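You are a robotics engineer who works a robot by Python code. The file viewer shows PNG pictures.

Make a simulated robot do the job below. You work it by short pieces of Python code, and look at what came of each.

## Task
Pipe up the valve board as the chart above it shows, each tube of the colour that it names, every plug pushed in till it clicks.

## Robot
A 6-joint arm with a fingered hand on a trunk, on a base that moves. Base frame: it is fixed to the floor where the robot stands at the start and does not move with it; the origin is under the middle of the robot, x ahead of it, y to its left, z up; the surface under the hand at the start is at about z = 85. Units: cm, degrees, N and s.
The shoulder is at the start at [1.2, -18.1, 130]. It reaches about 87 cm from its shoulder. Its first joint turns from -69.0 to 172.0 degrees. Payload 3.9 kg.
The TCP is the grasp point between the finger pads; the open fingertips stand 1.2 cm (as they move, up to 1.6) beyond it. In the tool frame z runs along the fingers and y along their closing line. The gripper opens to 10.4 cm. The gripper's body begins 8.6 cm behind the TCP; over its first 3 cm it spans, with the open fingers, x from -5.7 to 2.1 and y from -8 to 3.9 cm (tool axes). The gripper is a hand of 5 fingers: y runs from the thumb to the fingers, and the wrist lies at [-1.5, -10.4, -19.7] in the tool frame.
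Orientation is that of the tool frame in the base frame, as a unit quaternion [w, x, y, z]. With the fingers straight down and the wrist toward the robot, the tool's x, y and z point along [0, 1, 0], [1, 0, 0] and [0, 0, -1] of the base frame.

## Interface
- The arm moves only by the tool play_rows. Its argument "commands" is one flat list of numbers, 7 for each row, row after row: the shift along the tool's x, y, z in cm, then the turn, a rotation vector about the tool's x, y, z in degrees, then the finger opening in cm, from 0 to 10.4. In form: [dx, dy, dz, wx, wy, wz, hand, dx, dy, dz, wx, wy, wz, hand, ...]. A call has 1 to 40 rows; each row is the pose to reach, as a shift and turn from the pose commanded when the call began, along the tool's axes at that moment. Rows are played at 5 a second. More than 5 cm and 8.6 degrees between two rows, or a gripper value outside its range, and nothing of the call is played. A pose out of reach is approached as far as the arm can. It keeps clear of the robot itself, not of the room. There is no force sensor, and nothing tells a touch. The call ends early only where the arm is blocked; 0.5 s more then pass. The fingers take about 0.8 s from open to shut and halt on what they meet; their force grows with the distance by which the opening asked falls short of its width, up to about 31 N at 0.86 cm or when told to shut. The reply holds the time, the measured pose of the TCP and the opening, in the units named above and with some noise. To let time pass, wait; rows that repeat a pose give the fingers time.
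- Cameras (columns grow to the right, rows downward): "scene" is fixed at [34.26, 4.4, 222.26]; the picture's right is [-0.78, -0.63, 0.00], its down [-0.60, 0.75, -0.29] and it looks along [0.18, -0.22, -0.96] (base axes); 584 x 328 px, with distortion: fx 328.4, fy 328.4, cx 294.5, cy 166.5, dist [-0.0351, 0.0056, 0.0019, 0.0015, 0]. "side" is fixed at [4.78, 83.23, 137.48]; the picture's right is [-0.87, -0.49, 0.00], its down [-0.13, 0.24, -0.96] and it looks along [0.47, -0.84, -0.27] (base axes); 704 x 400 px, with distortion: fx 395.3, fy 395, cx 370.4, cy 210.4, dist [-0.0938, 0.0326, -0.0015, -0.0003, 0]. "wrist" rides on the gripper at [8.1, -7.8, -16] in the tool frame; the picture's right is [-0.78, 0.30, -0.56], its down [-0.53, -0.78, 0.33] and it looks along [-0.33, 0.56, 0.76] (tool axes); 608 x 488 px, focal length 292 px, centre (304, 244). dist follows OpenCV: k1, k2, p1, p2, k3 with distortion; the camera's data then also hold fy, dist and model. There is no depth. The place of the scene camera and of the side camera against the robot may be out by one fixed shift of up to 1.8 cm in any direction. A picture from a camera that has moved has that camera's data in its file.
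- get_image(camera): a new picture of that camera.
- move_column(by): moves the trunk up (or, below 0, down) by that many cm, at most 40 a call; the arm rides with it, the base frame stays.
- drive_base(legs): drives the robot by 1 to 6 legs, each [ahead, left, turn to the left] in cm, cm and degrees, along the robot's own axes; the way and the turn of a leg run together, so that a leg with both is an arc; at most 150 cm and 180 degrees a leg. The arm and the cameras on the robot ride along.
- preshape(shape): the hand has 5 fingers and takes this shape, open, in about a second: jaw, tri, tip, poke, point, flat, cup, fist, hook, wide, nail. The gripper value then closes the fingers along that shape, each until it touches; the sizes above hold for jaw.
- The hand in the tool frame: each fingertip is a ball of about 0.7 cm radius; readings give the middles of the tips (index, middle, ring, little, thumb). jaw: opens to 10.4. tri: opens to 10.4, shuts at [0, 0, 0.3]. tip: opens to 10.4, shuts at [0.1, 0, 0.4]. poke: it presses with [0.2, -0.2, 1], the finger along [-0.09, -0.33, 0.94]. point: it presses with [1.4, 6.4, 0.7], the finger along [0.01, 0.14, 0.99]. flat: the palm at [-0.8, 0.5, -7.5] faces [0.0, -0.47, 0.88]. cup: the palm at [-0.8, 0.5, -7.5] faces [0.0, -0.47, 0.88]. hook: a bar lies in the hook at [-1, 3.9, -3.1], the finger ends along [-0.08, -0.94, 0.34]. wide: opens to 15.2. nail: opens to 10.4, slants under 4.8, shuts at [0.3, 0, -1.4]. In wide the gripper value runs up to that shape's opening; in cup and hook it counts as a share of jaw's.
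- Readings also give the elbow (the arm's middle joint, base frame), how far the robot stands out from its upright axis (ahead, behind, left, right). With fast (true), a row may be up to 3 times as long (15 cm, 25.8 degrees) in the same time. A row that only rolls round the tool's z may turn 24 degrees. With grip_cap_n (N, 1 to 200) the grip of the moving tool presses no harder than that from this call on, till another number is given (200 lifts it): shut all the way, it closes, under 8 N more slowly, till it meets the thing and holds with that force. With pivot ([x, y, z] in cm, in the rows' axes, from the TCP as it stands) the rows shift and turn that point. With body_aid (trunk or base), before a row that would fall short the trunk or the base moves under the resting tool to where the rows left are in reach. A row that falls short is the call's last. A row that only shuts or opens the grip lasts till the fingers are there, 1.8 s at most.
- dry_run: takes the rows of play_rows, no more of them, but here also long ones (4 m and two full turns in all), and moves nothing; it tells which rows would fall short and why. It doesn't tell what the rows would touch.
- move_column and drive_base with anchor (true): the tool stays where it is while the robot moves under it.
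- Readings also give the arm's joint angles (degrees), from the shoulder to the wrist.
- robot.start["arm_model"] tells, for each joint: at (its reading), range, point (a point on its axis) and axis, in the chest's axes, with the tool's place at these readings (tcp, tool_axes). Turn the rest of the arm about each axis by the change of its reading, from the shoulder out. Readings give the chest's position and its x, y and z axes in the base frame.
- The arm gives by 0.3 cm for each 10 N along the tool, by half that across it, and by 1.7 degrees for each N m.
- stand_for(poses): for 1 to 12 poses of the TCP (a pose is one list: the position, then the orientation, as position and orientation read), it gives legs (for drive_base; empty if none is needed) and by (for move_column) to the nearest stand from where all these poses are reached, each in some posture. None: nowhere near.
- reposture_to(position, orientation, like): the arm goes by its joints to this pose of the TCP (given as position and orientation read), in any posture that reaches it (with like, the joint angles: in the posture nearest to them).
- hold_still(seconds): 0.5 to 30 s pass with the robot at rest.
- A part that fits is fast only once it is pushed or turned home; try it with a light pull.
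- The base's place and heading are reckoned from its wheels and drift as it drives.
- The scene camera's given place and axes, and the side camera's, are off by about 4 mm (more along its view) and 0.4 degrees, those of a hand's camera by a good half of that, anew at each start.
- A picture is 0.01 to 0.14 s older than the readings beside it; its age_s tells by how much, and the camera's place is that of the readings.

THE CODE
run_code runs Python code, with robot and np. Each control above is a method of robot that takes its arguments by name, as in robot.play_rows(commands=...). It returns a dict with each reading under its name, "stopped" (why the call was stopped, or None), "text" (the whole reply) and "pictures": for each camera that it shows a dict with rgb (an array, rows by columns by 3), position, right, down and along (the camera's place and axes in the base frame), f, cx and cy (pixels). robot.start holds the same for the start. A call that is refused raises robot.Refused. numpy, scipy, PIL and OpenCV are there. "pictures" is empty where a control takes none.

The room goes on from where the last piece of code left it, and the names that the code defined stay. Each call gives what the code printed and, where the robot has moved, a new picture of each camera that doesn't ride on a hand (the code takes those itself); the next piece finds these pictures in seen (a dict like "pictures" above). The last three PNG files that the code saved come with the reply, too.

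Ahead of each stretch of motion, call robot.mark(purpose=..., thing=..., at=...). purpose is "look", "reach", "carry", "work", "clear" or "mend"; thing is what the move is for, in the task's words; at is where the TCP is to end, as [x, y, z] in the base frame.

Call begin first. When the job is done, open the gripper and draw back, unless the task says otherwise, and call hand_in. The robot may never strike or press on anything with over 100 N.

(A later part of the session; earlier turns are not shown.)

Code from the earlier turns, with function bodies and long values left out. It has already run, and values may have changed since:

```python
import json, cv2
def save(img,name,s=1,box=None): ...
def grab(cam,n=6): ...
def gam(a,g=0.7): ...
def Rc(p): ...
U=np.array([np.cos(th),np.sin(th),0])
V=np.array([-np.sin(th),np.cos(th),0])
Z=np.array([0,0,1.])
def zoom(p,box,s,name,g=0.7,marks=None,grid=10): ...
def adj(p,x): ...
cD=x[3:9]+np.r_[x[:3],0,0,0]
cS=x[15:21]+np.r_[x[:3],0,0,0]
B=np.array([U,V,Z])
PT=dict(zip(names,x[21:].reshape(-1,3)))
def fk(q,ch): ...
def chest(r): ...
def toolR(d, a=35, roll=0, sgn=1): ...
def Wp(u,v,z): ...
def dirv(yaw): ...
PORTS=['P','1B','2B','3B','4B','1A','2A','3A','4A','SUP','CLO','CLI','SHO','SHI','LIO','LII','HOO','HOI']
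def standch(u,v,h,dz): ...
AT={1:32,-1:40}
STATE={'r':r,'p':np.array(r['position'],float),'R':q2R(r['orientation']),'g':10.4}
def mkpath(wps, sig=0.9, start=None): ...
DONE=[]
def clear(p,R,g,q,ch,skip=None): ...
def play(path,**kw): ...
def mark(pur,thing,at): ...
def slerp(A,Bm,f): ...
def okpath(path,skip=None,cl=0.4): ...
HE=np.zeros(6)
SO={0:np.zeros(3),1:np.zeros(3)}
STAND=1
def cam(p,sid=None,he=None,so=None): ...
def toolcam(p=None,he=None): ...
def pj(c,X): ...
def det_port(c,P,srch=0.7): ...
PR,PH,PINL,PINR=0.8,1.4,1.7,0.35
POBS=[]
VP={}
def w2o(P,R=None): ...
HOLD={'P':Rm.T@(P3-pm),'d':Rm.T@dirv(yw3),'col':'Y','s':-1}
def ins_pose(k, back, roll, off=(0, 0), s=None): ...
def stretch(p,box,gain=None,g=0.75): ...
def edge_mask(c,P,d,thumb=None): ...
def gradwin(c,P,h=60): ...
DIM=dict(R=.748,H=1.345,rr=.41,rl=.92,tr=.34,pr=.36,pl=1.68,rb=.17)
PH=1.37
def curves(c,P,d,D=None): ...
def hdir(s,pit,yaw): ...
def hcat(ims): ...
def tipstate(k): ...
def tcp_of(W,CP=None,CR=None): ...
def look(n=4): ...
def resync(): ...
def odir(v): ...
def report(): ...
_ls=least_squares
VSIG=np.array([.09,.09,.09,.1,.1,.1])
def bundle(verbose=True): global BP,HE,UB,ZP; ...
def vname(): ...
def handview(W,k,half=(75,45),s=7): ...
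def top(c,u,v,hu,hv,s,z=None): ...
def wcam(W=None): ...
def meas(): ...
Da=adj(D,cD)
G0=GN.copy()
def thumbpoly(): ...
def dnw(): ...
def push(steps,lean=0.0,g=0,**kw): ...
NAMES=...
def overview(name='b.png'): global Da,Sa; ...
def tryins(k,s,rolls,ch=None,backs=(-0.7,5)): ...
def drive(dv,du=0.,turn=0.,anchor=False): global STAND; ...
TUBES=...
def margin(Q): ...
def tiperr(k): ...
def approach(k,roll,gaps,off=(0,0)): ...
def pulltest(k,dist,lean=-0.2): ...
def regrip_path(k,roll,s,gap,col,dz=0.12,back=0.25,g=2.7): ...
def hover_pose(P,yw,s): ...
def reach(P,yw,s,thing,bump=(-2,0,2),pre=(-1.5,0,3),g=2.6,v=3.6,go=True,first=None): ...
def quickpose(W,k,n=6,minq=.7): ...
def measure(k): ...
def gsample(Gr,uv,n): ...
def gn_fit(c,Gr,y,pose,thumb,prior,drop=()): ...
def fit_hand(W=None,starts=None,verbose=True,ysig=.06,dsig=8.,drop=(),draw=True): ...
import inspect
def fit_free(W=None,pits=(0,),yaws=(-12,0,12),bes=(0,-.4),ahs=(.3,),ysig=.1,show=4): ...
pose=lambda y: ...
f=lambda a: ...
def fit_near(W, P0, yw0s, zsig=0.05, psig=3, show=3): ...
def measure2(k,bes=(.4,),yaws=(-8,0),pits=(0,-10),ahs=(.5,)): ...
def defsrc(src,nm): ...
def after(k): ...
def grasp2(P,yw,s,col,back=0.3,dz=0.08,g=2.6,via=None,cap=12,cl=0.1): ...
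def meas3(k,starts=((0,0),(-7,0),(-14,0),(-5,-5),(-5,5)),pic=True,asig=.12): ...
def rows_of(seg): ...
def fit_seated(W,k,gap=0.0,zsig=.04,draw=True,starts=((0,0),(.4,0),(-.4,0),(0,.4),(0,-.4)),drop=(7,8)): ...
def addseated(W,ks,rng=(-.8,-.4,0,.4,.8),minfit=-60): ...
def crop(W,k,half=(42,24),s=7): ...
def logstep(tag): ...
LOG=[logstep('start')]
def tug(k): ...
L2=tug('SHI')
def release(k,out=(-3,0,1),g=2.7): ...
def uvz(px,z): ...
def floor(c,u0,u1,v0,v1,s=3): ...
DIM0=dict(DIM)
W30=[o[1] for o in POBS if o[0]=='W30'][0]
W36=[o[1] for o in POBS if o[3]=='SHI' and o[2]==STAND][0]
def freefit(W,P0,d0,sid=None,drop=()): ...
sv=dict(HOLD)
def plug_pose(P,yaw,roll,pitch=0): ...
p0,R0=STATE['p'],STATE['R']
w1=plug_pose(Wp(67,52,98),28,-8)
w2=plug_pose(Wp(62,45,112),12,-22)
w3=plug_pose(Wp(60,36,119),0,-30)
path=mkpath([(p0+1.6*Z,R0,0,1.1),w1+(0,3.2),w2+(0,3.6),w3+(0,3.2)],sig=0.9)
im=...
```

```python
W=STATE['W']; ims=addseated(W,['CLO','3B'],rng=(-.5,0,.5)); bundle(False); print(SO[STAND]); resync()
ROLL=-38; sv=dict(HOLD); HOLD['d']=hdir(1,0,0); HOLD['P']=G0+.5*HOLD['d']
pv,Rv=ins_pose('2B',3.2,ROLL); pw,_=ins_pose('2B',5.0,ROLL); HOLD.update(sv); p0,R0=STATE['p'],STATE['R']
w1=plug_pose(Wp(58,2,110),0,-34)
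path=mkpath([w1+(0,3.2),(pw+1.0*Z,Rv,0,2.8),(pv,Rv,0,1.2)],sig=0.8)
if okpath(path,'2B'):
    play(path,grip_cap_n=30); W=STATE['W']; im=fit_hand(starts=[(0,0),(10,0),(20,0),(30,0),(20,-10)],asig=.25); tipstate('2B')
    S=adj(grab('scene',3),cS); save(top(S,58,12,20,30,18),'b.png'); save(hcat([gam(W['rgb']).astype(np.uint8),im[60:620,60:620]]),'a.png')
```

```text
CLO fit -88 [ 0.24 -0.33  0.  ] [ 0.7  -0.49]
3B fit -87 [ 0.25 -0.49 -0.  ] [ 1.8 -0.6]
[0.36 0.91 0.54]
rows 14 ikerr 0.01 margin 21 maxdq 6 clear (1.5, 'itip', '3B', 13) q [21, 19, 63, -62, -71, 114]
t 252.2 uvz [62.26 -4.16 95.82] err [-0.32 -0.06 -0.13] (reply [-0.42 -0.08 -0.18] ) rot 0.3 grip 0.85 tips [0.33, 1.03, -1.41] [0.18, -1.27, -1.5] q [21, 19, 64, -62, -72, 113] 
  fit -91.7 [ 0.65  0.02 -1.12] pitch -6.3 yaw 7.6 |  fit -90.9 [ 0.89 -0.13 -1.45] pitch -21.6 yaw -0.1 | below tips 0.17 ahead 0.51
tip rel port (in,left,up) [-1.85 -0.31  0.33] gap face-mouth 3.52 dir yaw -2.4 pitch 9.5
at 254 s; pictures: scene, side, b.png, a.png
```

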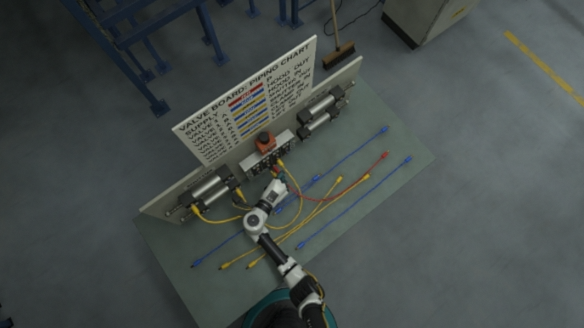

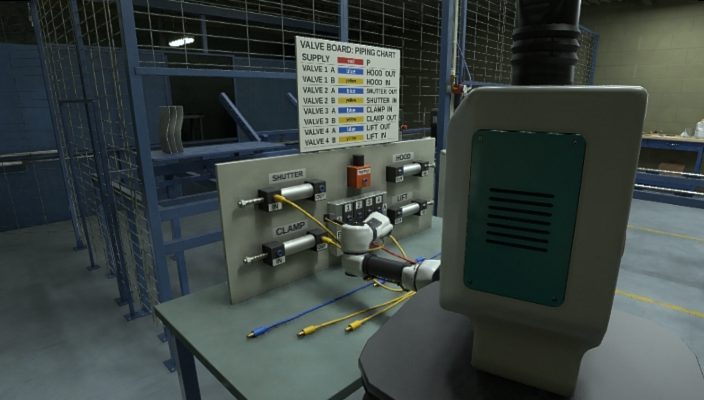

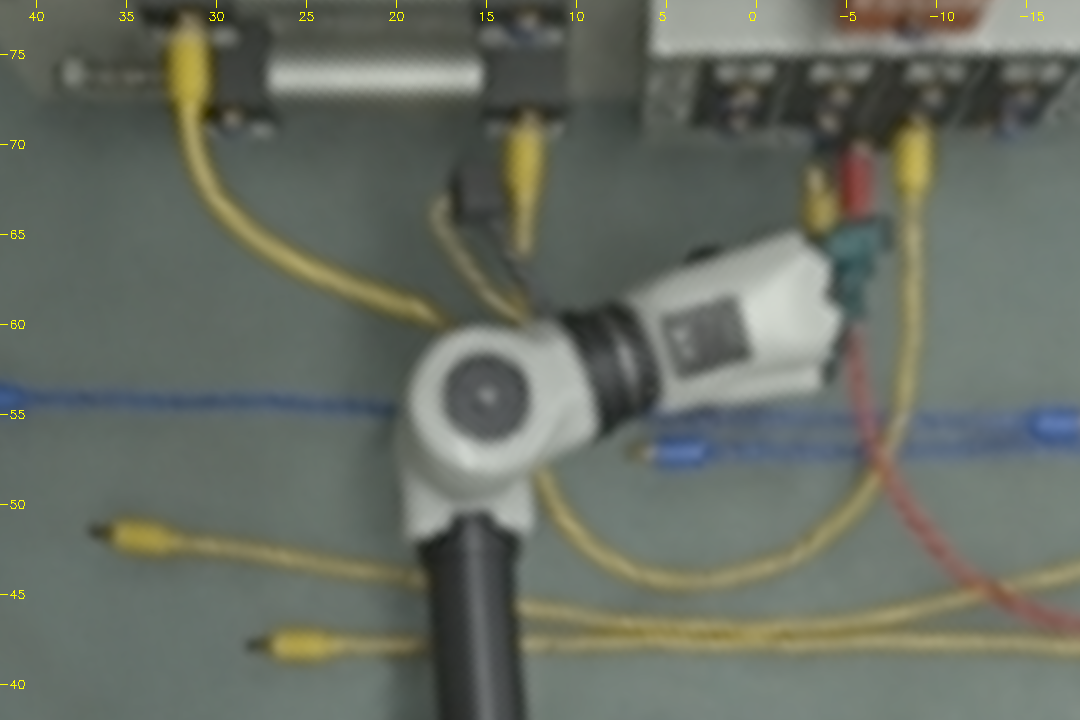

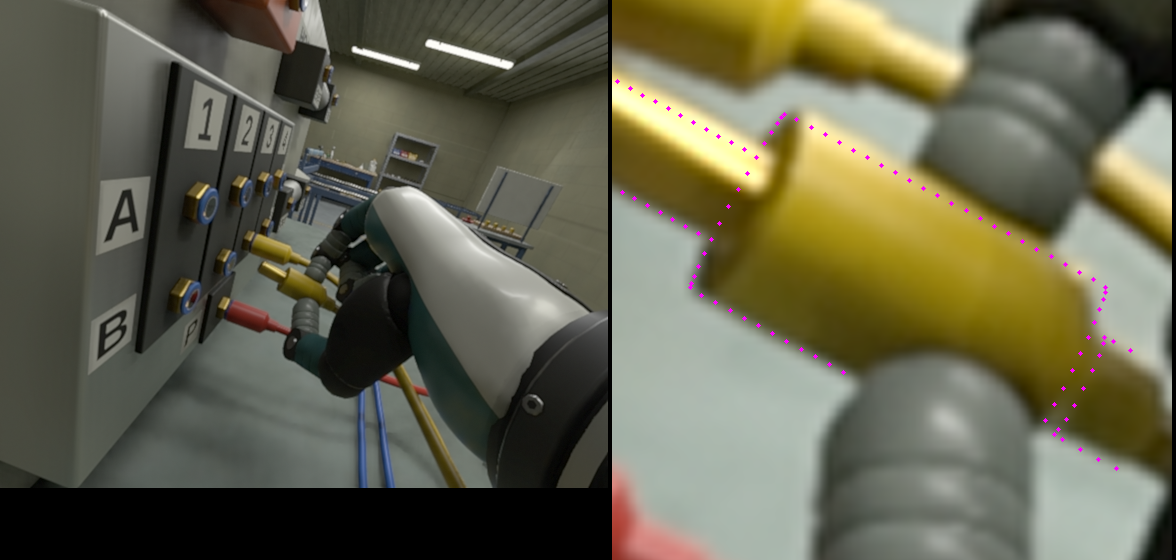

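```python
D=adj(grab('side',3),cD); zoom(D,(265,180,415,300),8,'a.png',grid=20)
W=look(2); print(STATE['r']['elbow'],B@np.array(STATE['r']['elbow']))
q=np.array(STATE['r']['joint angles']); pp,RR,pts,axs=fk(q,chest(STATE['r'])); print([ (B@a).round(1) for a in pts])
zoom(W,(180,200,400,400),5,'b.png',grid=20)
```

```text
[24.16, 8.82, 101.72] [ 21.33  14.37 101.72]
[array([  4.1,  29. , 130.1]), array([  5.6,  22.2, 130.1]), array([ 21.2,  14.6, 101.8]), array([30.7, 14.4, 98.3]), array([ 51.7,  14.9, 102.8]), array([ 53.7,   9.9, 101.8])]
at 259 s; pictures: a.png, b.png
```

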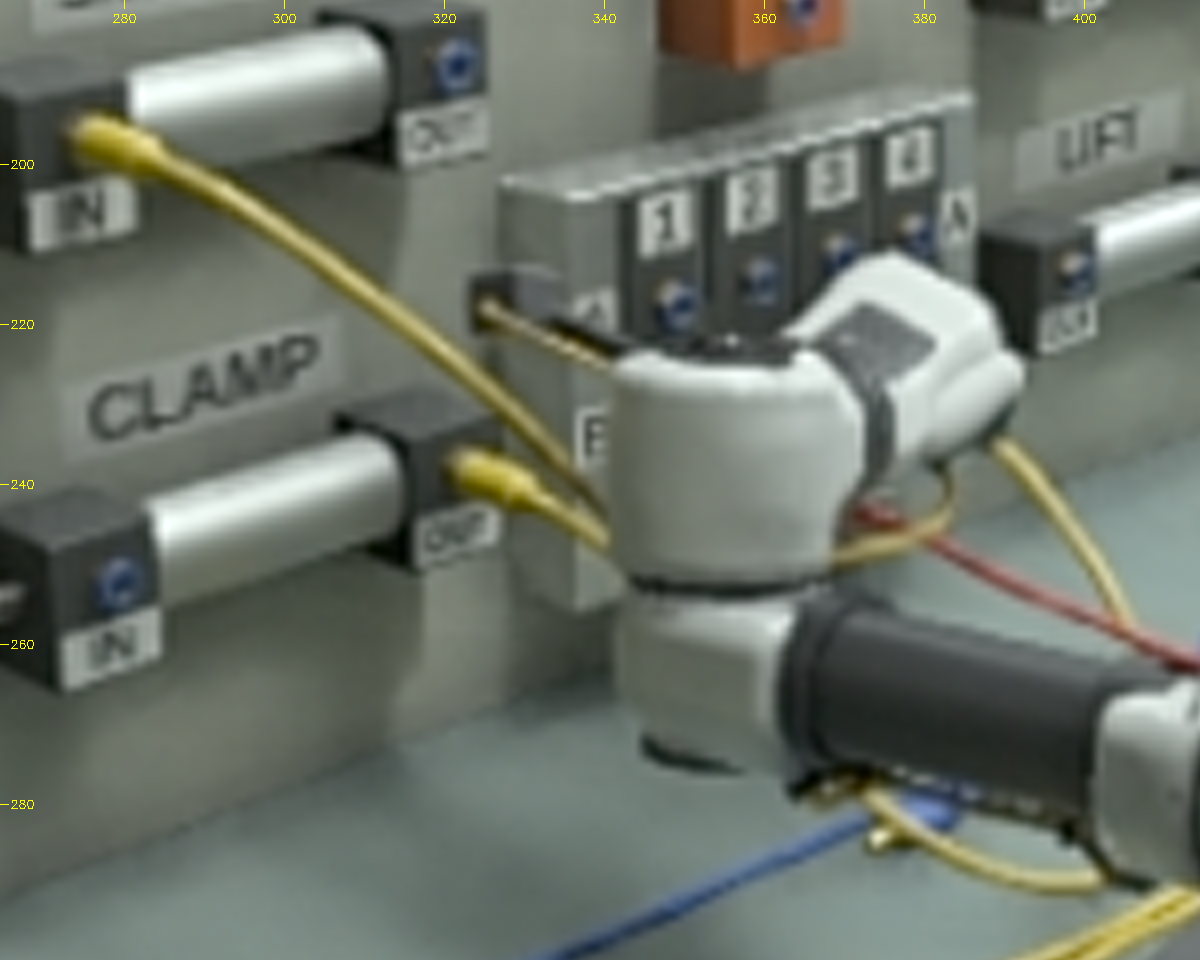

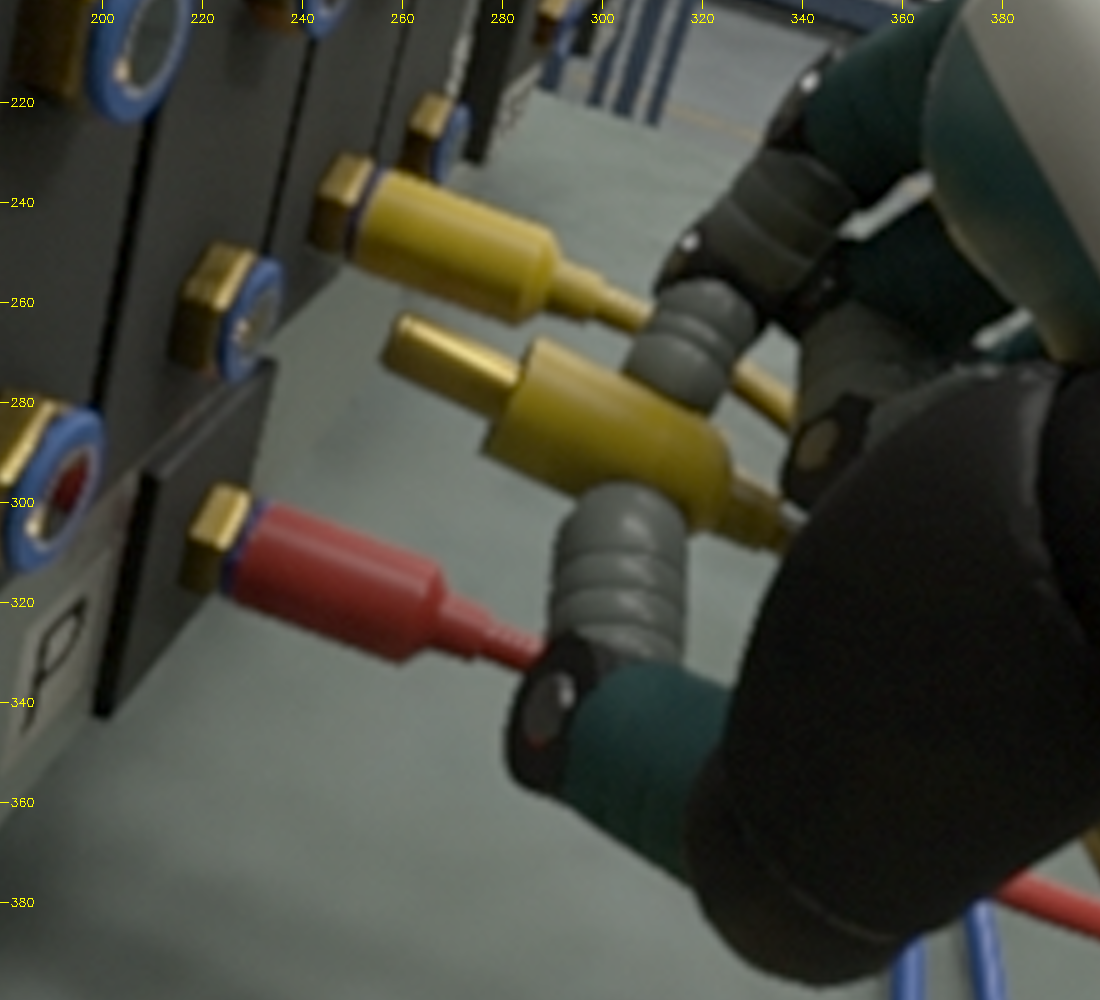

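```python
src=inspect.getsource(curves).replace("    X=np.vstack(pts)","    arc(H,R,100,260,14,9)\n    X=np.vstack(pts)"); defsrc(src,'curves2')
src=inspect.getsource(edge_mask).replace("    if thumb is not None","    k&=(lab!=9)|((ax>PH+.3)&(sdf(Hs[2],uv)>1.0))\n    if thumb is not None"); defsrc(src,'edge_mask2')
W=look(3); quickpose(W,'2B'); HOLD['d']=hdir(1,-16,2)
im=fit_hand(starts=[(0,0),(-6,-3),(6,3)],asig=.25); tipstate('2B'); save(hcat([handview(W,'2B',(62,38),7),im[60:620,60:620]]),'a.png')
```

```text
W39 
  fit -94.3 [ 0.73 -0.03 -1.19] pitch -8.2 yaw 1.5 |  fit -94.2 [ 0.72 -0.03 -1.2 ] pitch -6.0 yaw 2.3 | below tips 0.09 ahead 0.54
tip rel port (in,left,up) [-1.79  0.11  0.26] gap face-mouth 3.47 dir yaw 3.7 pitch 7.3
at 262 s; pictures: a.png
```

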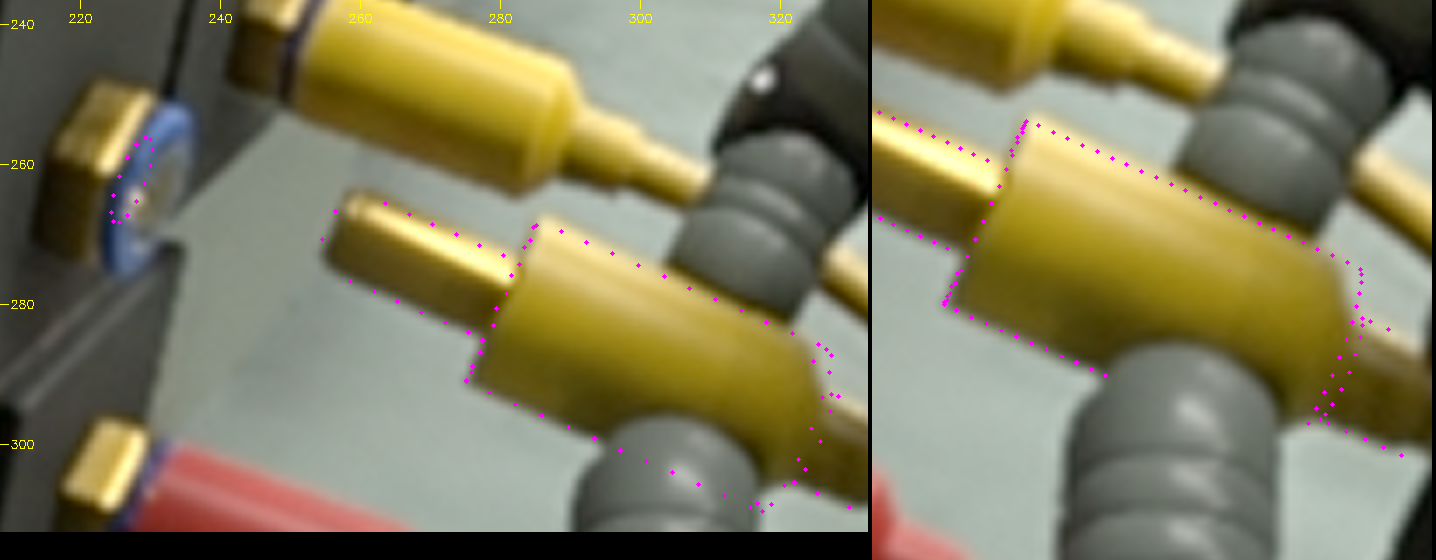

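```python
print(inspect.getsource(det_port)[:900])
VB=np.cross(Z,UB); _a=np.linspace(0,2*np.pi,28,endpoint=False); _circ=np.cos(_a)[:,None]*VB+np.sin(_a)[:,None]*Z
RO,RI,TH=0.70,0.43,0.16
def det_ring(c,img,X,srch=5,S=6):
    o=pj(c,X+RO*_circ); b=pj(c,X+TH*UB+RO*_circ); i=pj(c,X+RI*_circ); m0=pj(c,X)[0]
    lo=np.floor(np.minimum(o.min(0),b.min(0))).astype(int)-3; hi=np.ceil(np.maximum(o.max(0),b.max(0))).astype(int)+4
    if lo.min()<srch or hi[0]>608-srch or hi[1]>488-srch: return None
    f=lambda a:np.round(((a-lo+.5)*S-.5)*8).astype(np.int32); T=np.zeros(((hi-lo)*S)[::-1],np.uint8)
    cv2.fillConvexPoly(T,cv2.convexHull(f(np.vstack([o,b]))),255,cv2.LINE_AA,3); cv2.fillConvexPoly(T,cv2.convexHull(f(i)),0,cv2.LINE_AA,3)
    T=cv2.GaussianBlur(T.astype(np.float32)/255,(0,0),1.0*S)
    I=cv2.resize(img[lo[1]-srch:hi[1]+srch,lo[0]-srch:hi[0]+srch],None,fx=S,fy=S,interpolation=cv2.INTER_CUBIC)
    r=cv2.matchTemplate(I,T,cv2.TM_CCOEFF_NORMED); _,q,_,l=cv2.minMaxLoc(r); return m0+np.array(l)/S-srch,q,np.array(l)/S-srch,(T>.5).sum()/S/S
def blueness(W):
    a=W['rgb']; return np.clip((a[...,2]-a[...,0])/(a.sum(2)/3+25),0.04,1).astype(np.float32)
def addrings(W,k=None,srch=5,minq=.75,n=7,fit=True):
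    nm=[o[0] for o in POBS if o[1] is W]; nm=nm[0] if nm else vname(); c=cam(W); img=blueness(W); out=[]; tp=tcp_of(W)
    ks=[j for j in PORTS if j not in DONE and not any(o[1] is W and o[3]==j for o in POBS)]
    if k: ks=sorted(ks,key=lambda j:np.linalg.norm(PT[j]-PT[k]))[:n]
    for j in ks:
        if (PT[j]-c['position'])@c['along']<5 or (c['position']-PT[j])@UB>-0.5: continue
        d=det_ring(c,img,PT[j],srch)
        if d and d[1]>minq and np.abs(d[2]).max()<srch-.2 and d[3]>12: POBS.append((nm,W,STAND,j,d[0],200 if d[3]>40 else 100)); out.append('%s(%.1f,%.1f q%.2f n%d)'%(j,*d[2],d[1],d[3]))
    print(nm,' '.join(out)); return nm
def solveVP(W,nm):
    ob=[o for o in POBS if o[0]==nm]
    if ob:
        X=np.array([PT[o[3]] for o in ob]); uv=np.array([o[4] for o in ob]); sg=np.array([.25 if o[5]>150 else .4 for o in ob])[:,None]
        s=_ls(lambda e:np.r_[e/(VSIG*1.3),((pj(cam(W,he=HE+e),X)-uv)/sg).ravel()],np.ones(6)*.01,loss='soft_l1',f_scale=2); VP[nm]=s.x; print('  VP',s.x,'rms %.1f'%np.sqrt(np.mean(s.fun**2)))
# check the ring finder against the hole finder on an older picture
c30=cam(W30,4); b30=blueness(W30)
for o in POBS:
    if o[1] is W30: d=det_ring(c30,b30,PT[o[3]]); print(o[3],(d[0]-o[4]).round(2),'%.2f'%d[1],end=' | ')
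print()
nm=addrings(W,'2B',srch=6); bundle(); tipstate('2B'); save(handview(W,'2B',(85,75),6),'a.png')
```

```text
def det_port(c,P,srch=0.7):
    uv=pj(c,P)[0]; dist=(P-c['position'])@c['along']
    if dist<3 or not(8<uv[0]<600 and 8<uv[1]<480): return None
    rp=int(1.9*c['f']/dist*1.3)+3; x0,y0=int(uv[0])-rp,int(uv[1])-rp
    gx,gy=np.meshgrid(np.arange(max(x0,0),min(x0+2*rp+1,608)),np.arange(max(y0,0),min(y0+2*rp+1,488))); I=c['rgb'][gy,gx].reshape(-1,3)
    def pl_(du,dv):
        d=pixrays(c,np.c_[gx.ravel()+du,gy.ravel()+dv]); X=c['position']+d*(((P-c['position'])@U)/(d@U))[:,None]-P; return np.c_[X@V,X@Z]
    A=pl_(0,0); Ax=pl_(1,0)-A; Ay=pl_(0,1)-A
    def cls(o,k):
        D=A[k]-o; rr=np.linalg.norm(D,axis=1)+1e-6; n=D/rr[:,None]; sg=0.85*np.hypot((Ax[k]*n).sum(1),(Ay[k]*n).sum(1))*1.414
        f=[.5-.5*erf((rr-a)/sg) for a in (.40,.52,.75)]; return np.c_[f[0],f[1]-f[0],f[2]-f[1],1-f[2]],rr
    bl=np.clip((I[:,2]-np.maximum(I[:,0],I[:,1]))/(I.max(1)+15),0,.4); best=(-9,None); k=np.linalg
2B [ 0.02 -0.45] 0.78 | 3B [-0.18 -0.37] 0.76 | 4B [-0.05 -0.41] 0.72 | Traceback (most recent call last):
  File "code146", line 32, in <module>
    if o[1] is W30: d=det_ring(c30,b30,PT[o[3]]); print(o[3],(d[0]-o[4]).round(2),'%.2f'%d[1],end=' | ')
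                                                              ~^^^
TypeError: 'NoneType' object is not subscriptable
at 262 s; pictures: none, as the robot has not moved
```

```python
RO,RI,TH=0.75,0.52,0.14
for o in POBS:
    if o[1] is W30:
        d=det_ring(c30,b30,PT[o[3]])
        if d: print(o[3],(d[0]-o[4]).round(2),'%.2f'%d[1],end=' | ')
print()
W=look(6); nm=addrings(W,'2B',srch=6,minq=.7); bundle(); im=fit_hand(starts=[(0,0),(6,-3),(6,3),(12,0)],asig=.25); tipstate('2B')
c=cam(W); rings=np.vstack([pj(c,PT[k]+.75*_circ) for k in ('1A','1B','2A','2B','3A','4A','4B')])
save(hcat([zoom(W,(165,160,300,320),6,None,marks=rings,grid=20),im[60:620,60:620]]),'a.png')
```

```text
2B [-0.14 -0.29] 0.97 | 3B [-0.18 -0.37] 0.97 | 4B [-0.05 -0.24] 0.95 | 3A [-0.11 -0.26] 0.98 | 4A [-0.03 -0.18] 0.97 | 
W40 2B(3.7,1.8 q0.87 n110) 2A(4.0,2.0 q0.93 n139) 1B(4.2,2.3 q0.90 n258) 3A(3.5,1.7 q0.91 n73) 1A(4.8,2.8 q0.95 n344) 4B(3.5,0.3 q0.87 n38) 4A(3.2,2.0 q0.91 n45)
rms 0.44 HE [-0.15  0.02  0.22  0.01 -0.13 -0.11] sd [0.04 0.03 0.05 0.05 0.04 0.05] board [  0.17  67.38  -4.56   4.61 101.51  97.01  92.3  112.21  17.54  32.53  97.62 112.65   0.06] SO [0.52, 0.88, 0.76] ZP 85.85 lastVP [-0.04 -0.06 -0.01 -0.    0.09  0.05] viewrms [0.2, 0.1, 0.7, 1.0]
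  fit -87.2 [ 0.75 -0.05 -1.28] pitch -0.8 yaw -1.1 |  fit -87.1 [ 0.75 -0.05 -1.27] pitch -0.4 yaw -0.9 | below tips -0.07 ahead 0.52
tip rel port (in,left,up) [-1.54  0.05 -0.03] gap face-mouth 3.24 dir yaw 1.5 pitch -0.1
at 267 s; pictures: a.png
```

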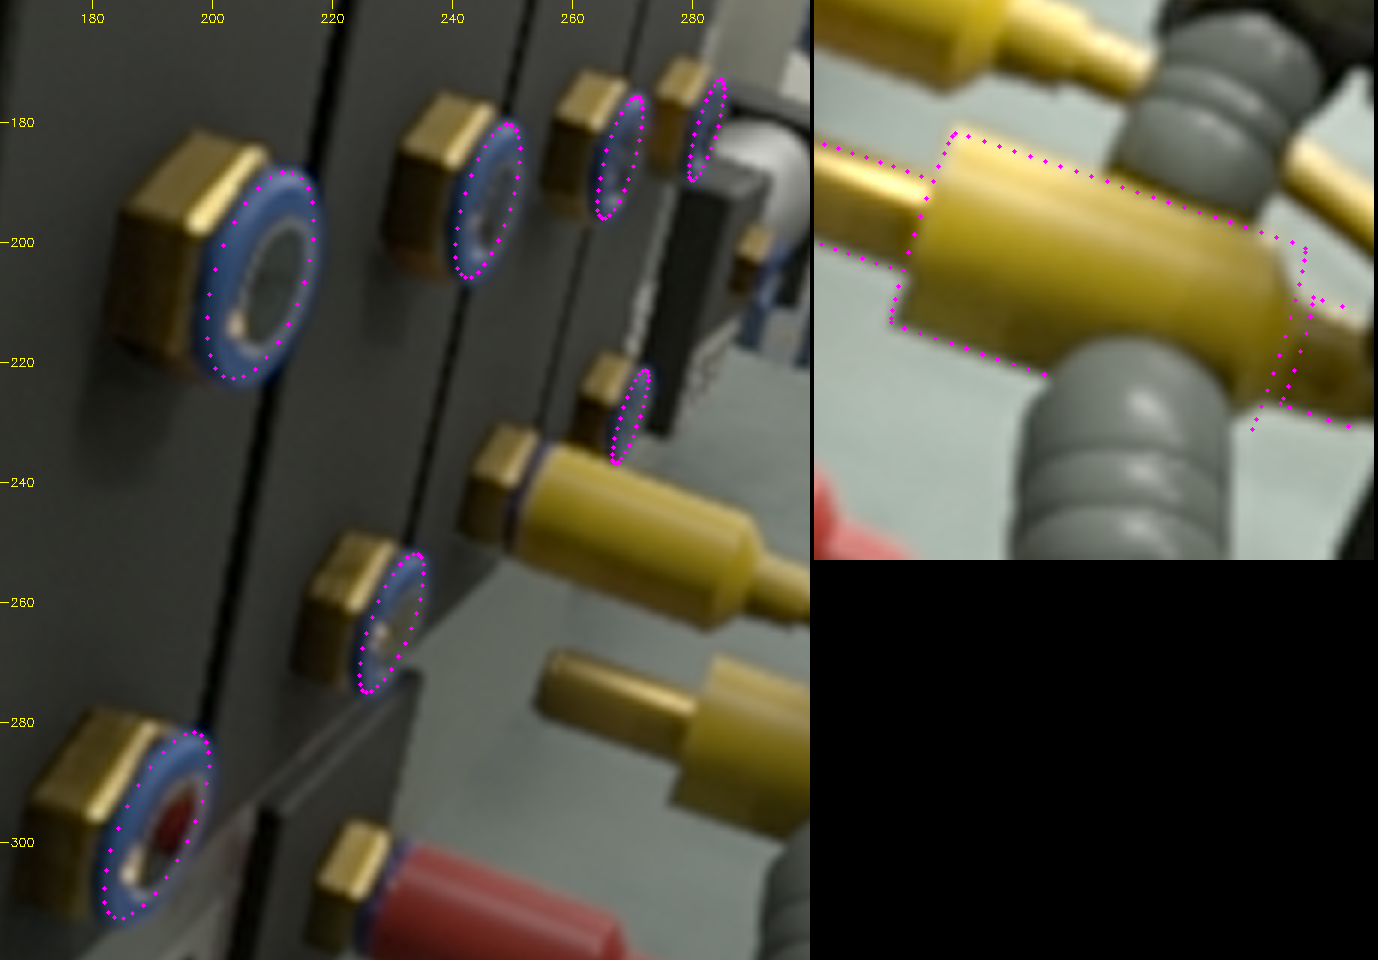

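```python
defsrc(inspect.getsource(report).replace('look(6)','look(NPIC)'),'report2'); NPIC=3
def meas4(k,starts=((0,0),(4,0),(-4,0)),asig=.15,pic=False,rings=True):
    W=STATE['W']
    if rings:
        nm=addrings(W,k,srch=4,minq=.8,n=6); solveVP(W,nm)
    im=fit_hand(starts=list(starts),dsig=5,draw=pic,asig=asig); tip=tipstate(k)
    if pic:
        if HOLD['s']==1: save(hcat([handview(W,k,(62,38),7),im[60:620,60:620]]),'a.png')
        else: save(hcat([gam(W['rgb']).astype(np.uint8),im[60:620,60:620]]),'a.png')
    return tip
def enter(k,depth=0.55,lead=(0,0)):
    # from just before the mouth: pure translation that centres the tip and slides it in
    tip,a=tiperr(k); resync(); p0,R0=STATE['p'],STATE['R']; ub=odir(UB); c=-(tip[1]-lead[0])*odir(VB)-(tip[2]-lead[1])*Z; s0=max(-tip[0]-0.1,0.05); s1=depth-tip[0]
    return play([(p0+c+s*ub,R0,0) for s in (s0,s0+(s1-s0)*.5,s1)])
mark('work','yellow plug into valve 2 B',ins_pose('2B',0,ROLL)[0])
look(2); fit_hand(starts=[(0,0),(4,0)],dsig=5,draw=False,asig=.15)
if approach('2B',ROLL,[2.6,2.1]):
    tip=meas4('2B'); Wq=STATE['W']
    if np.hypot(tip[1],tip[2])<0.35 and HOLD['fit']<-70 and tip[0]<0:
        enter('2B'); meas4('2B',asig=.3,pic=True); print(logstep('in')[:4])
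    else: meas4('2B',pic=True,rings=False)
```

```text
fit -85.4 [ 0.76 -0.06 -1.3 ] pitch -0.8 yaw -0.8 |  fit -84.9 [ 0.76 -0.07 -1.31] pitch 0.4 yaw -0.5 | below tips -0.10 ahead 0.52
rows 2 ikerr 0.01 margin 23 maxdq 4 clear (1.0, 'itip', '3B', 1) q [24, 19, 58, -63, -71, 115]
t 268.1 uvz [63.45 -4.06 96.09] err [-0.02  0.11  0.23] (reply [-0.2   0.17  0.2 ] ) rot 0.3 grip 0.78 tips [0.41, 1.09, -1.3] [0.21, -1.21, -1.69] q [24, 18, 60, -64, -72, 114] 
W41 2B(1.2,-2.2 q0.91 n91) 2A(1.2,-2.0 q0.93 n111) 1B(0.7,-2.2 q0.92 n191) 1A(1.2,-2.5 q0.93 n261) 3A(0.8,-1.2 q0.90 n62) 4B(1.3,-2.3 q0.89 n33)
  VP [-0.02  0.08  0.02  0.09  0.13  0.08] rms 1.0
  fit -90.7 [ 0.77 -0.05 -1.28] pitch -1.9 yaw -0.7 |  fit -90.1 [ 0.77 -0.05 -1.28] pitch -1.1 yaw -0.4 | below tips -0.01 ahead 0.51
tip rel port (in,left,up) [-0.38  0.17  0.14] gap face-mouth 2.08 dir yaw 0.8 pitch 0.7
t 270.0 uvz [63.92 -4.35 95.89] err [-0.48 -0.14  0.06] (reply [-0.54 -0.1  -0.02] ) rot 0.2 grip 0.82 tips [0.26, 1.11, -1.39] [0.2, -1.17, -1.62] q [26, 18, 57, -64, -71, 115] 
W42 2B(2.3,0.3 q0.88 n91) 2A(2.2,0.8 q0.92 n110) 1B(2.8,0.7 q0.94 n188) 1A(2.8,1.3 q0.93 n251) 3A(1.2,1.5 q0.83 n62) 4B(1.7,-0.2 q0.87 n33)
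  VP [-0.09 -0.05 -0.09  0.02  0.06 -0.06] rms 1.0
  fit -93.9 [ 0.68 -0.04 -1.27] pitch -5.1 yaw -3.7 |  fit -93.4 [ 0.67 -0.04 -1.27] pitch -3.7 yaw -3.0 | below tips 0.04 ahead 0.50
tip rel port (in,left,up) [0.1  0.13 0.1 ] gap face-mouth 1.60 dir yaw 5.0 pitch 1.4
('in', 64.44, -0.45, 0.0077)
at 270 s; pictures: scene, side, a.png
```

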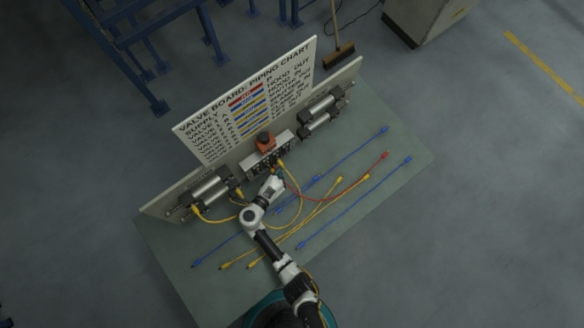

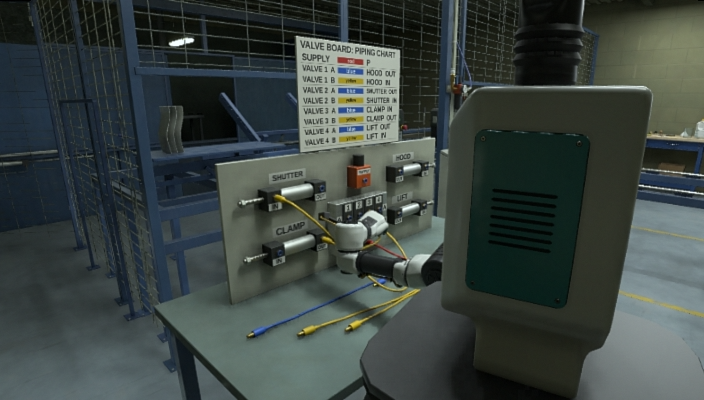

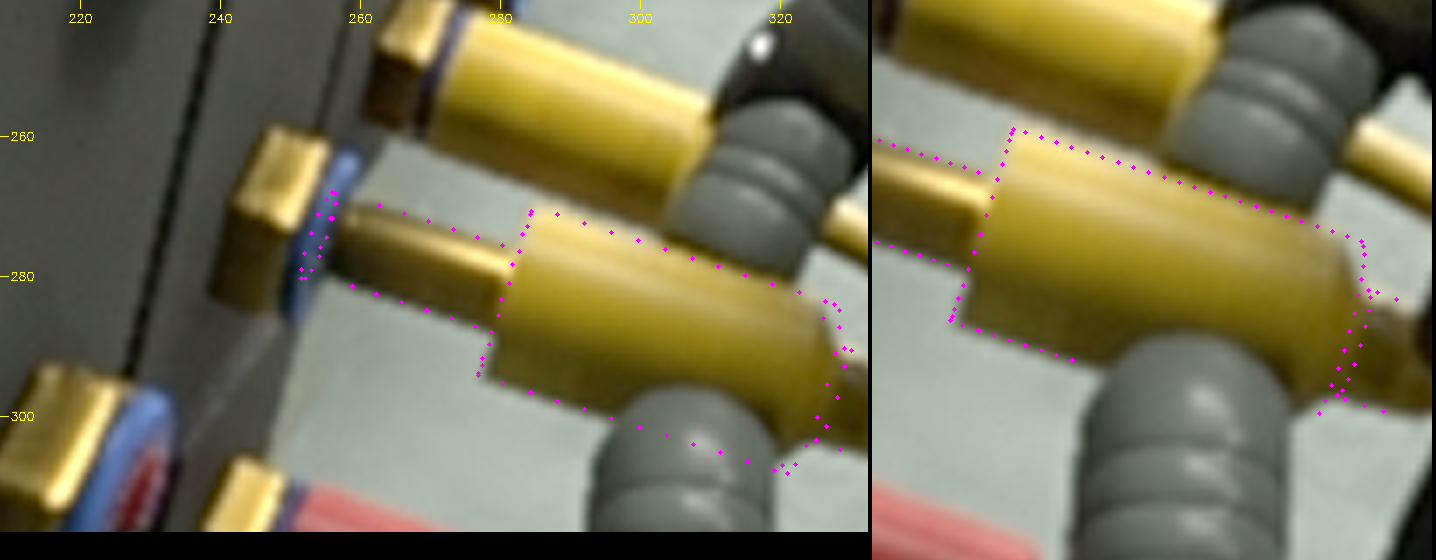

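```python
W=look(5); S=adj(grab('scene',5),cS); bx=(240,255,275,295)
a=zoom(stretch(W,bx),bx,18,None,grid=5); b=zoom(stretch(Wq,(232,252,267,292)),(232,252,267,292),18,None,grid=5)
save(hcat([a,b]),'a.png')
im=top(S,65,-3,6,8,55,97.0)
for k in ('2B','3B','1B'):
    x=B@PT[k]; cv2.circle(im,(int((5-x[1])*55),int((71-x[0])*55)),3,(255,0,255),-1)
save(im,'b.png'); print(logstep('x')[:4]); p,R=meas(); print(clear(p,R,1,np.array(STATE['r']['joint angles']),chest(STATE['r']),'2B'))
```

```text
('x', 64.44, -0.51, 0.0077)
(0.7, 'itip', '3B')
at 270 s; pictures: a.png, b.png
```

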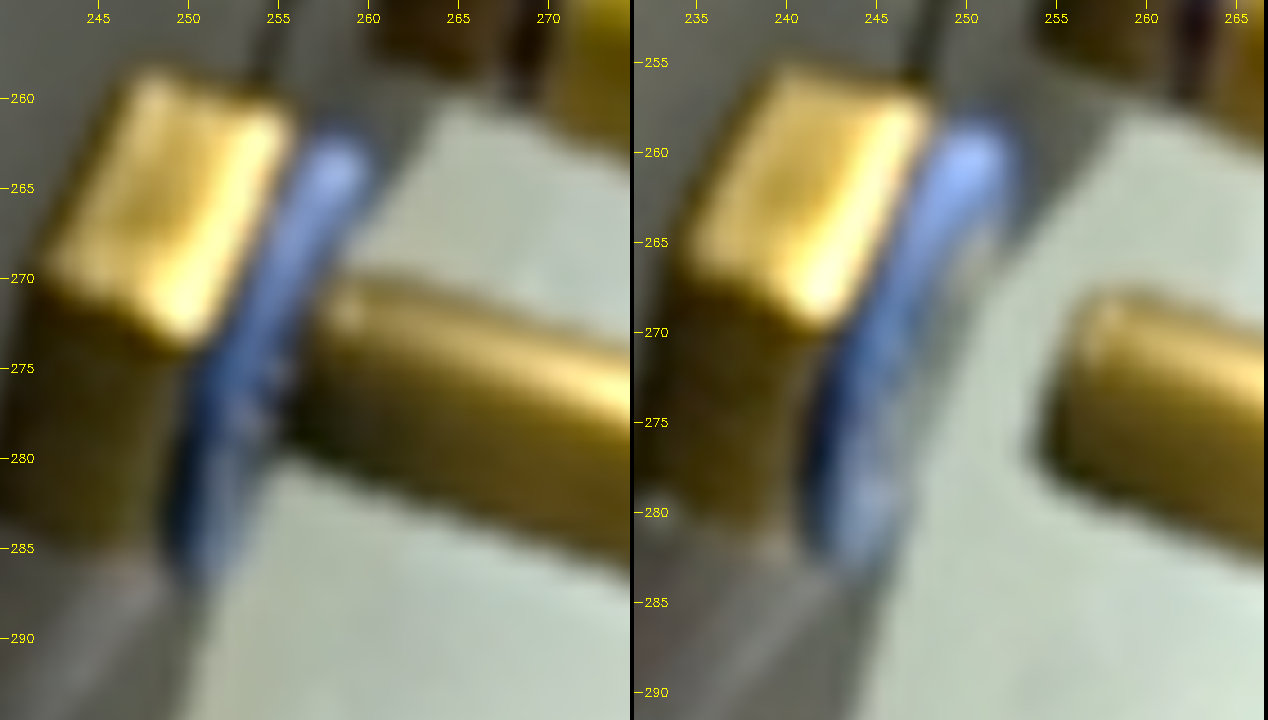

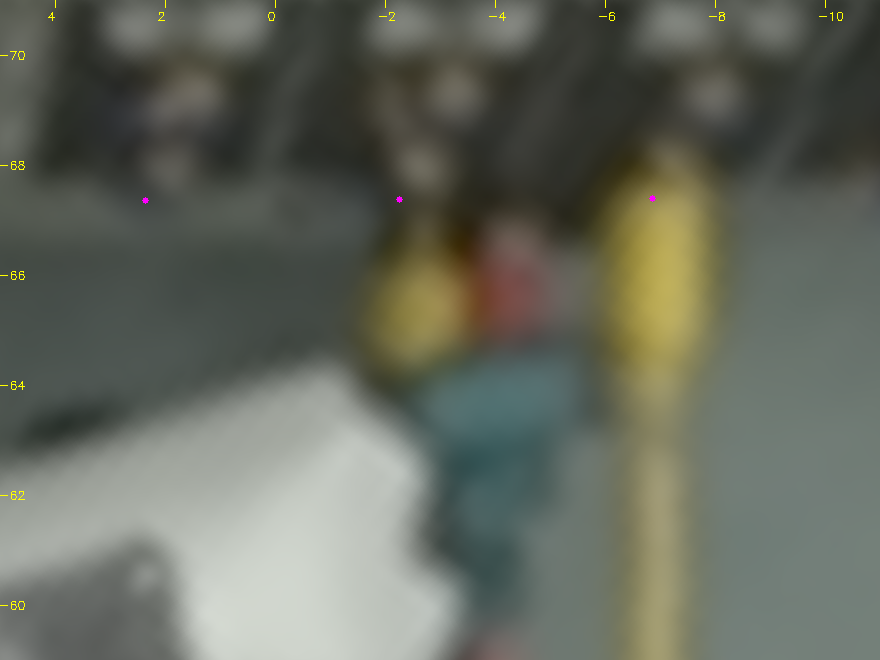

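```python
YB=0.13
src=inspect.getsource(fit_hand).replace("mid=(ft[0]+ft[4])/2;","mid=(ft[0]+ft[4])/2+np.array([0,YB,0]);"); defsrc(src,'fit_hand4')
p0,R0=STATE['p'],STATE['R']; ub=odir(UB); c=0.33*odir(VB)+0.12*Z
play([(p0-0.35*ub,R0,0),(p0-0.7*ub+c*.6,R0,0),(p0-0.6*ub+c,R0,0),(p0-0.25*ub+c,R0,0),(p0+0.05*ub+c,R0,0)])
meas4('2B',asig=.3,pic=True); print(logstep('in')[:4])
```

```text
t 271.2 uvz [64.26 -4.14 95.97] err [-0.19 -0.26  0.01] (reply [-0.06 -0.16  0.16] ) rot 0.3 grip 0.84 tips [0.43, 1.09, -1.42] [0.3, -1.29, -1.58] q [26, 18, 57, -65, -71, 115] 
W43 4B(2.8,-0.5 q0.85 n31)
  VP [-0.2   0.03 -0.01  0.02  0.09  0.  ] rms 0.7
  fit -85.0 [ 0.75 -0.02 -1.14] pitch -5.7 yaw -3.2 |  fit -84.6 [ 0.72  0.01 -1.1 ] pitch -2.6 yaw -2.0 | below tips 0.19 ahead 0.50
tip rel port (in,left,up) [0.65 0.25 0.02] gap face-mouth 1.04 dir yaw 5.1 pitch 2.1
('in', 64.49, -0.02, 0.0093)
at 271 s; pictures: scene, side, a.png
```

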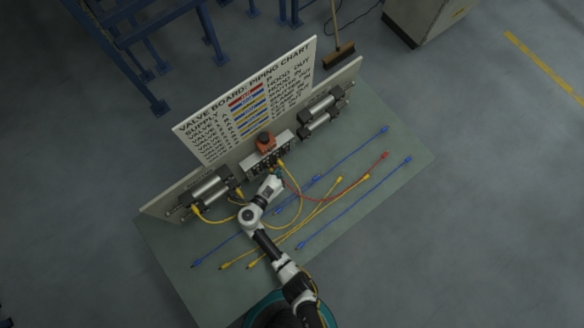

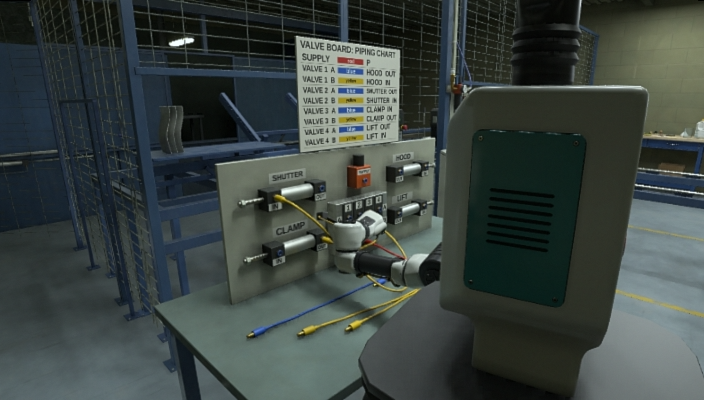

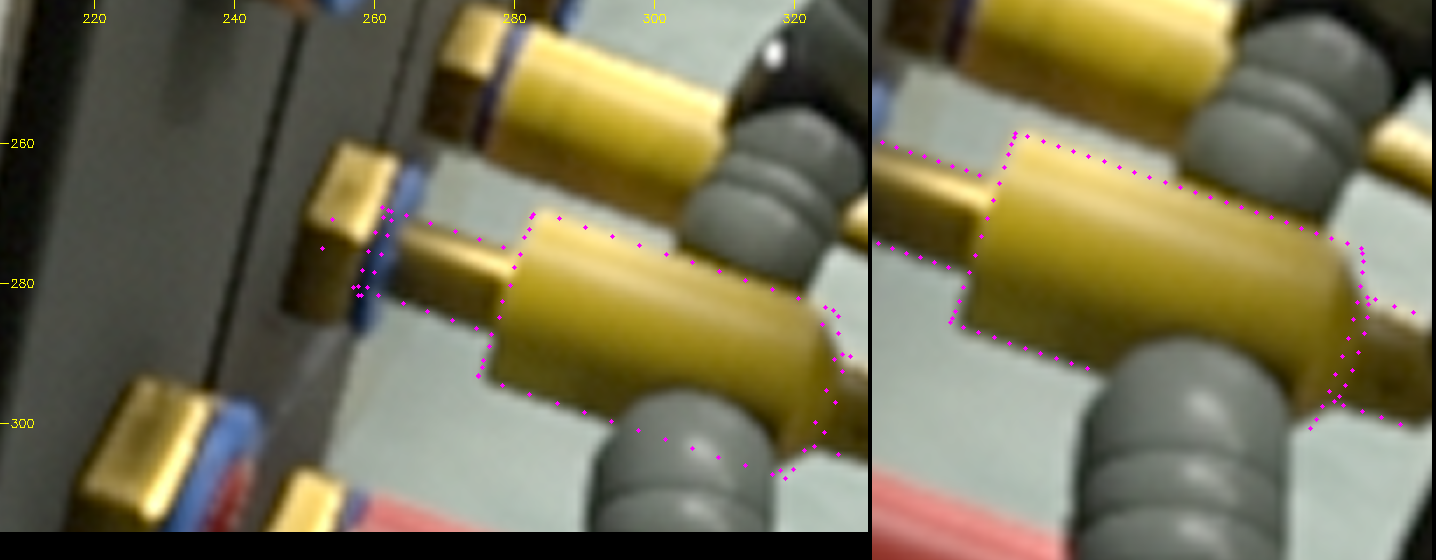

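```python
def seat(k,gap,over=1.5,lean=0.15,pic=True):
    T=gap+over; n=int(np.ceil(T/0.45)); mark('work','press the plug home in '+NAMES[k],ins_pose(k,0,ROLL)[0])
    push([T*(i+1)/n for i in range(n)],lean,grip_cap_n=31); L1=logstep('press'); print(L1[:4])
    if L1[2]>-0.55: 
        save(crop(L1[4],k,(50,36),9),'a.png'); print('not much resistance'); return False
    mark('work','light pull on the plug in '+NAMES[k],ins_pose(k,0,ROLL)[0]); L2=tug(k); print(L2[:4]); SEAT[k]=(L1,L2)
    save(hcat([crop(l[4],k,(42,30),9) for l in (L1,L2)]),'a.png'); return True
SEAT={}
seat('2B',1.05)
```

```text
t 273.0 uvz [65.92 -4.14 95.8 ] err [-1.1  -0.14 -0.03] (reply [-0.96 -0.12  0.02] ) rot 0.8 grip 0.95 tips [0.33, 1.19, -1.37] [-0.06, -1.19, -1.61] q [31, 18, 48, -67, -69, 119] 
('press', 67.05, -1.03, 0.0049)
t 273.9 uvz [65.72 -4.04 96.02] err [ 0.02 -0.13  0.09] (reply [ 0.02 -0.14 -0.05] ) rot 0.3 grip 0.85 tips [0.33, 1.19, -1.37] [0.02, -1.12, -1.63] q [29, 18, 52, -66, -70, 117] 
('tug', 65.73, 0.02, 0.0093)
at 274 s; pictures: scene, side, a.png
```

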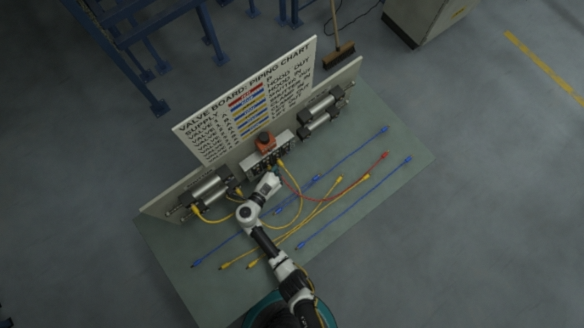

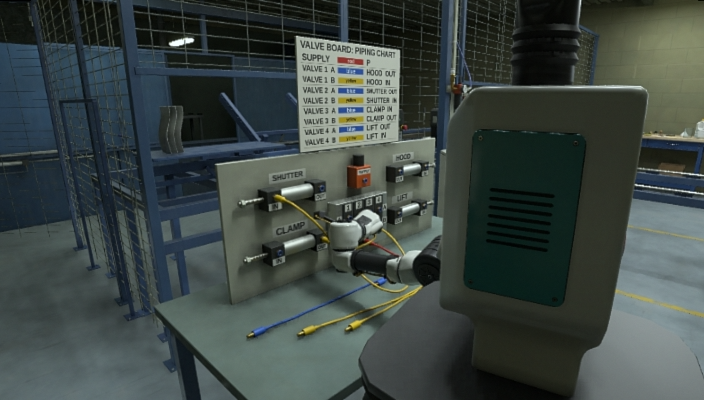

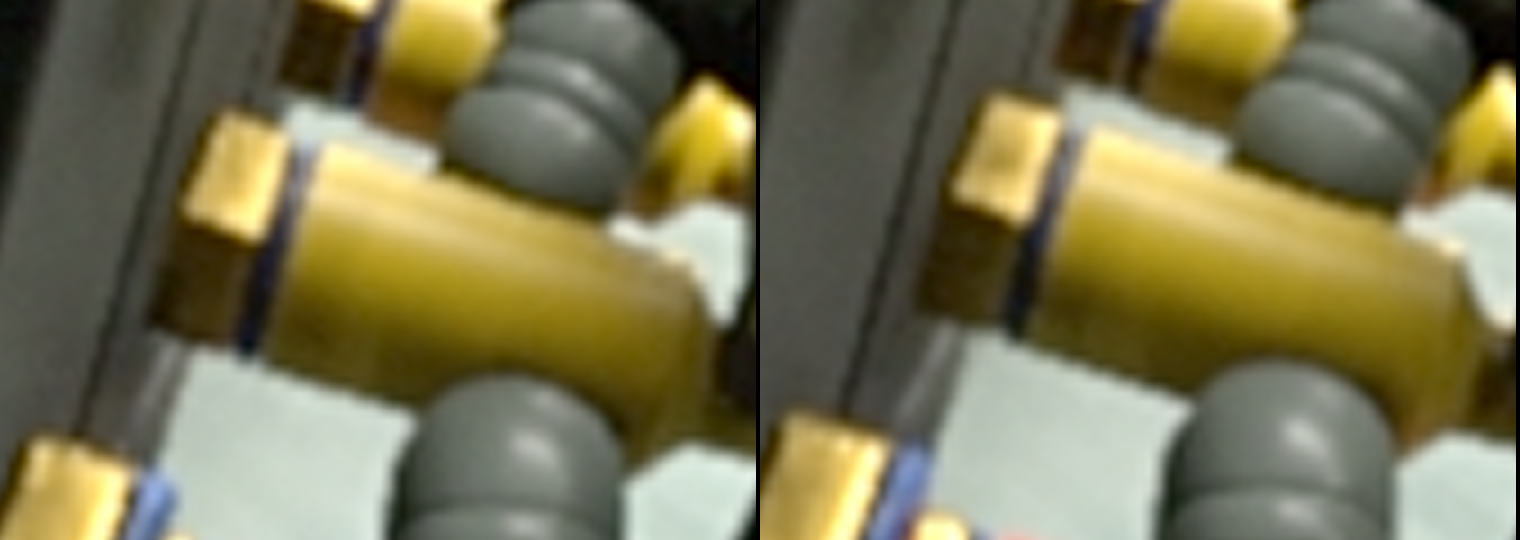

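```python
defsrc(inspect.getsource(tug).replace('+0.28','+0.38'),'tug2')
r1,r2=release('2B',out=(-3,-0.5,2.5)); Rn=toolR(dirv(25),28,-15,1); up=w2o(Wp(52,2,111),Rn)
path=r1+mkpath(r2+[(r2[-1][0]+B.T@np.array([-3,0,6.]),slerp(r2[-1][1],up[1],.3),2.7,3.0),up+(2.7,3.2)],sig=0.8,start=r1[-1])
if okpath(path,'2B',0.0):
    mark('clear','plug in valve 2 B',up[0]); play(path,grip_cap_n=10); overview(); zoom(Da,(230,170,440,350),5,'c.png',grid=20); save(gam(STATE['W']['rgb']),'a.png',1.3)
```

```text
rows 14 ikerr 1.98 margin 15 maxdq 17 clear (0.8, 'itip', '3B', 1) q [-2, 53, 129, 2, -98, 102]
dry: would fall short: row 13, 14 (row 13: the arm can't take that pose from this posture; short by 0.8 cm and 2.0 degrees; the last pose is in reach with the trunk moved by 5.0 cm; with body_aid the robot looks for a place from which the rows are in reach)
fingertips at the last pose, as now bent (base
at 274 s; pictures: scene, side
```

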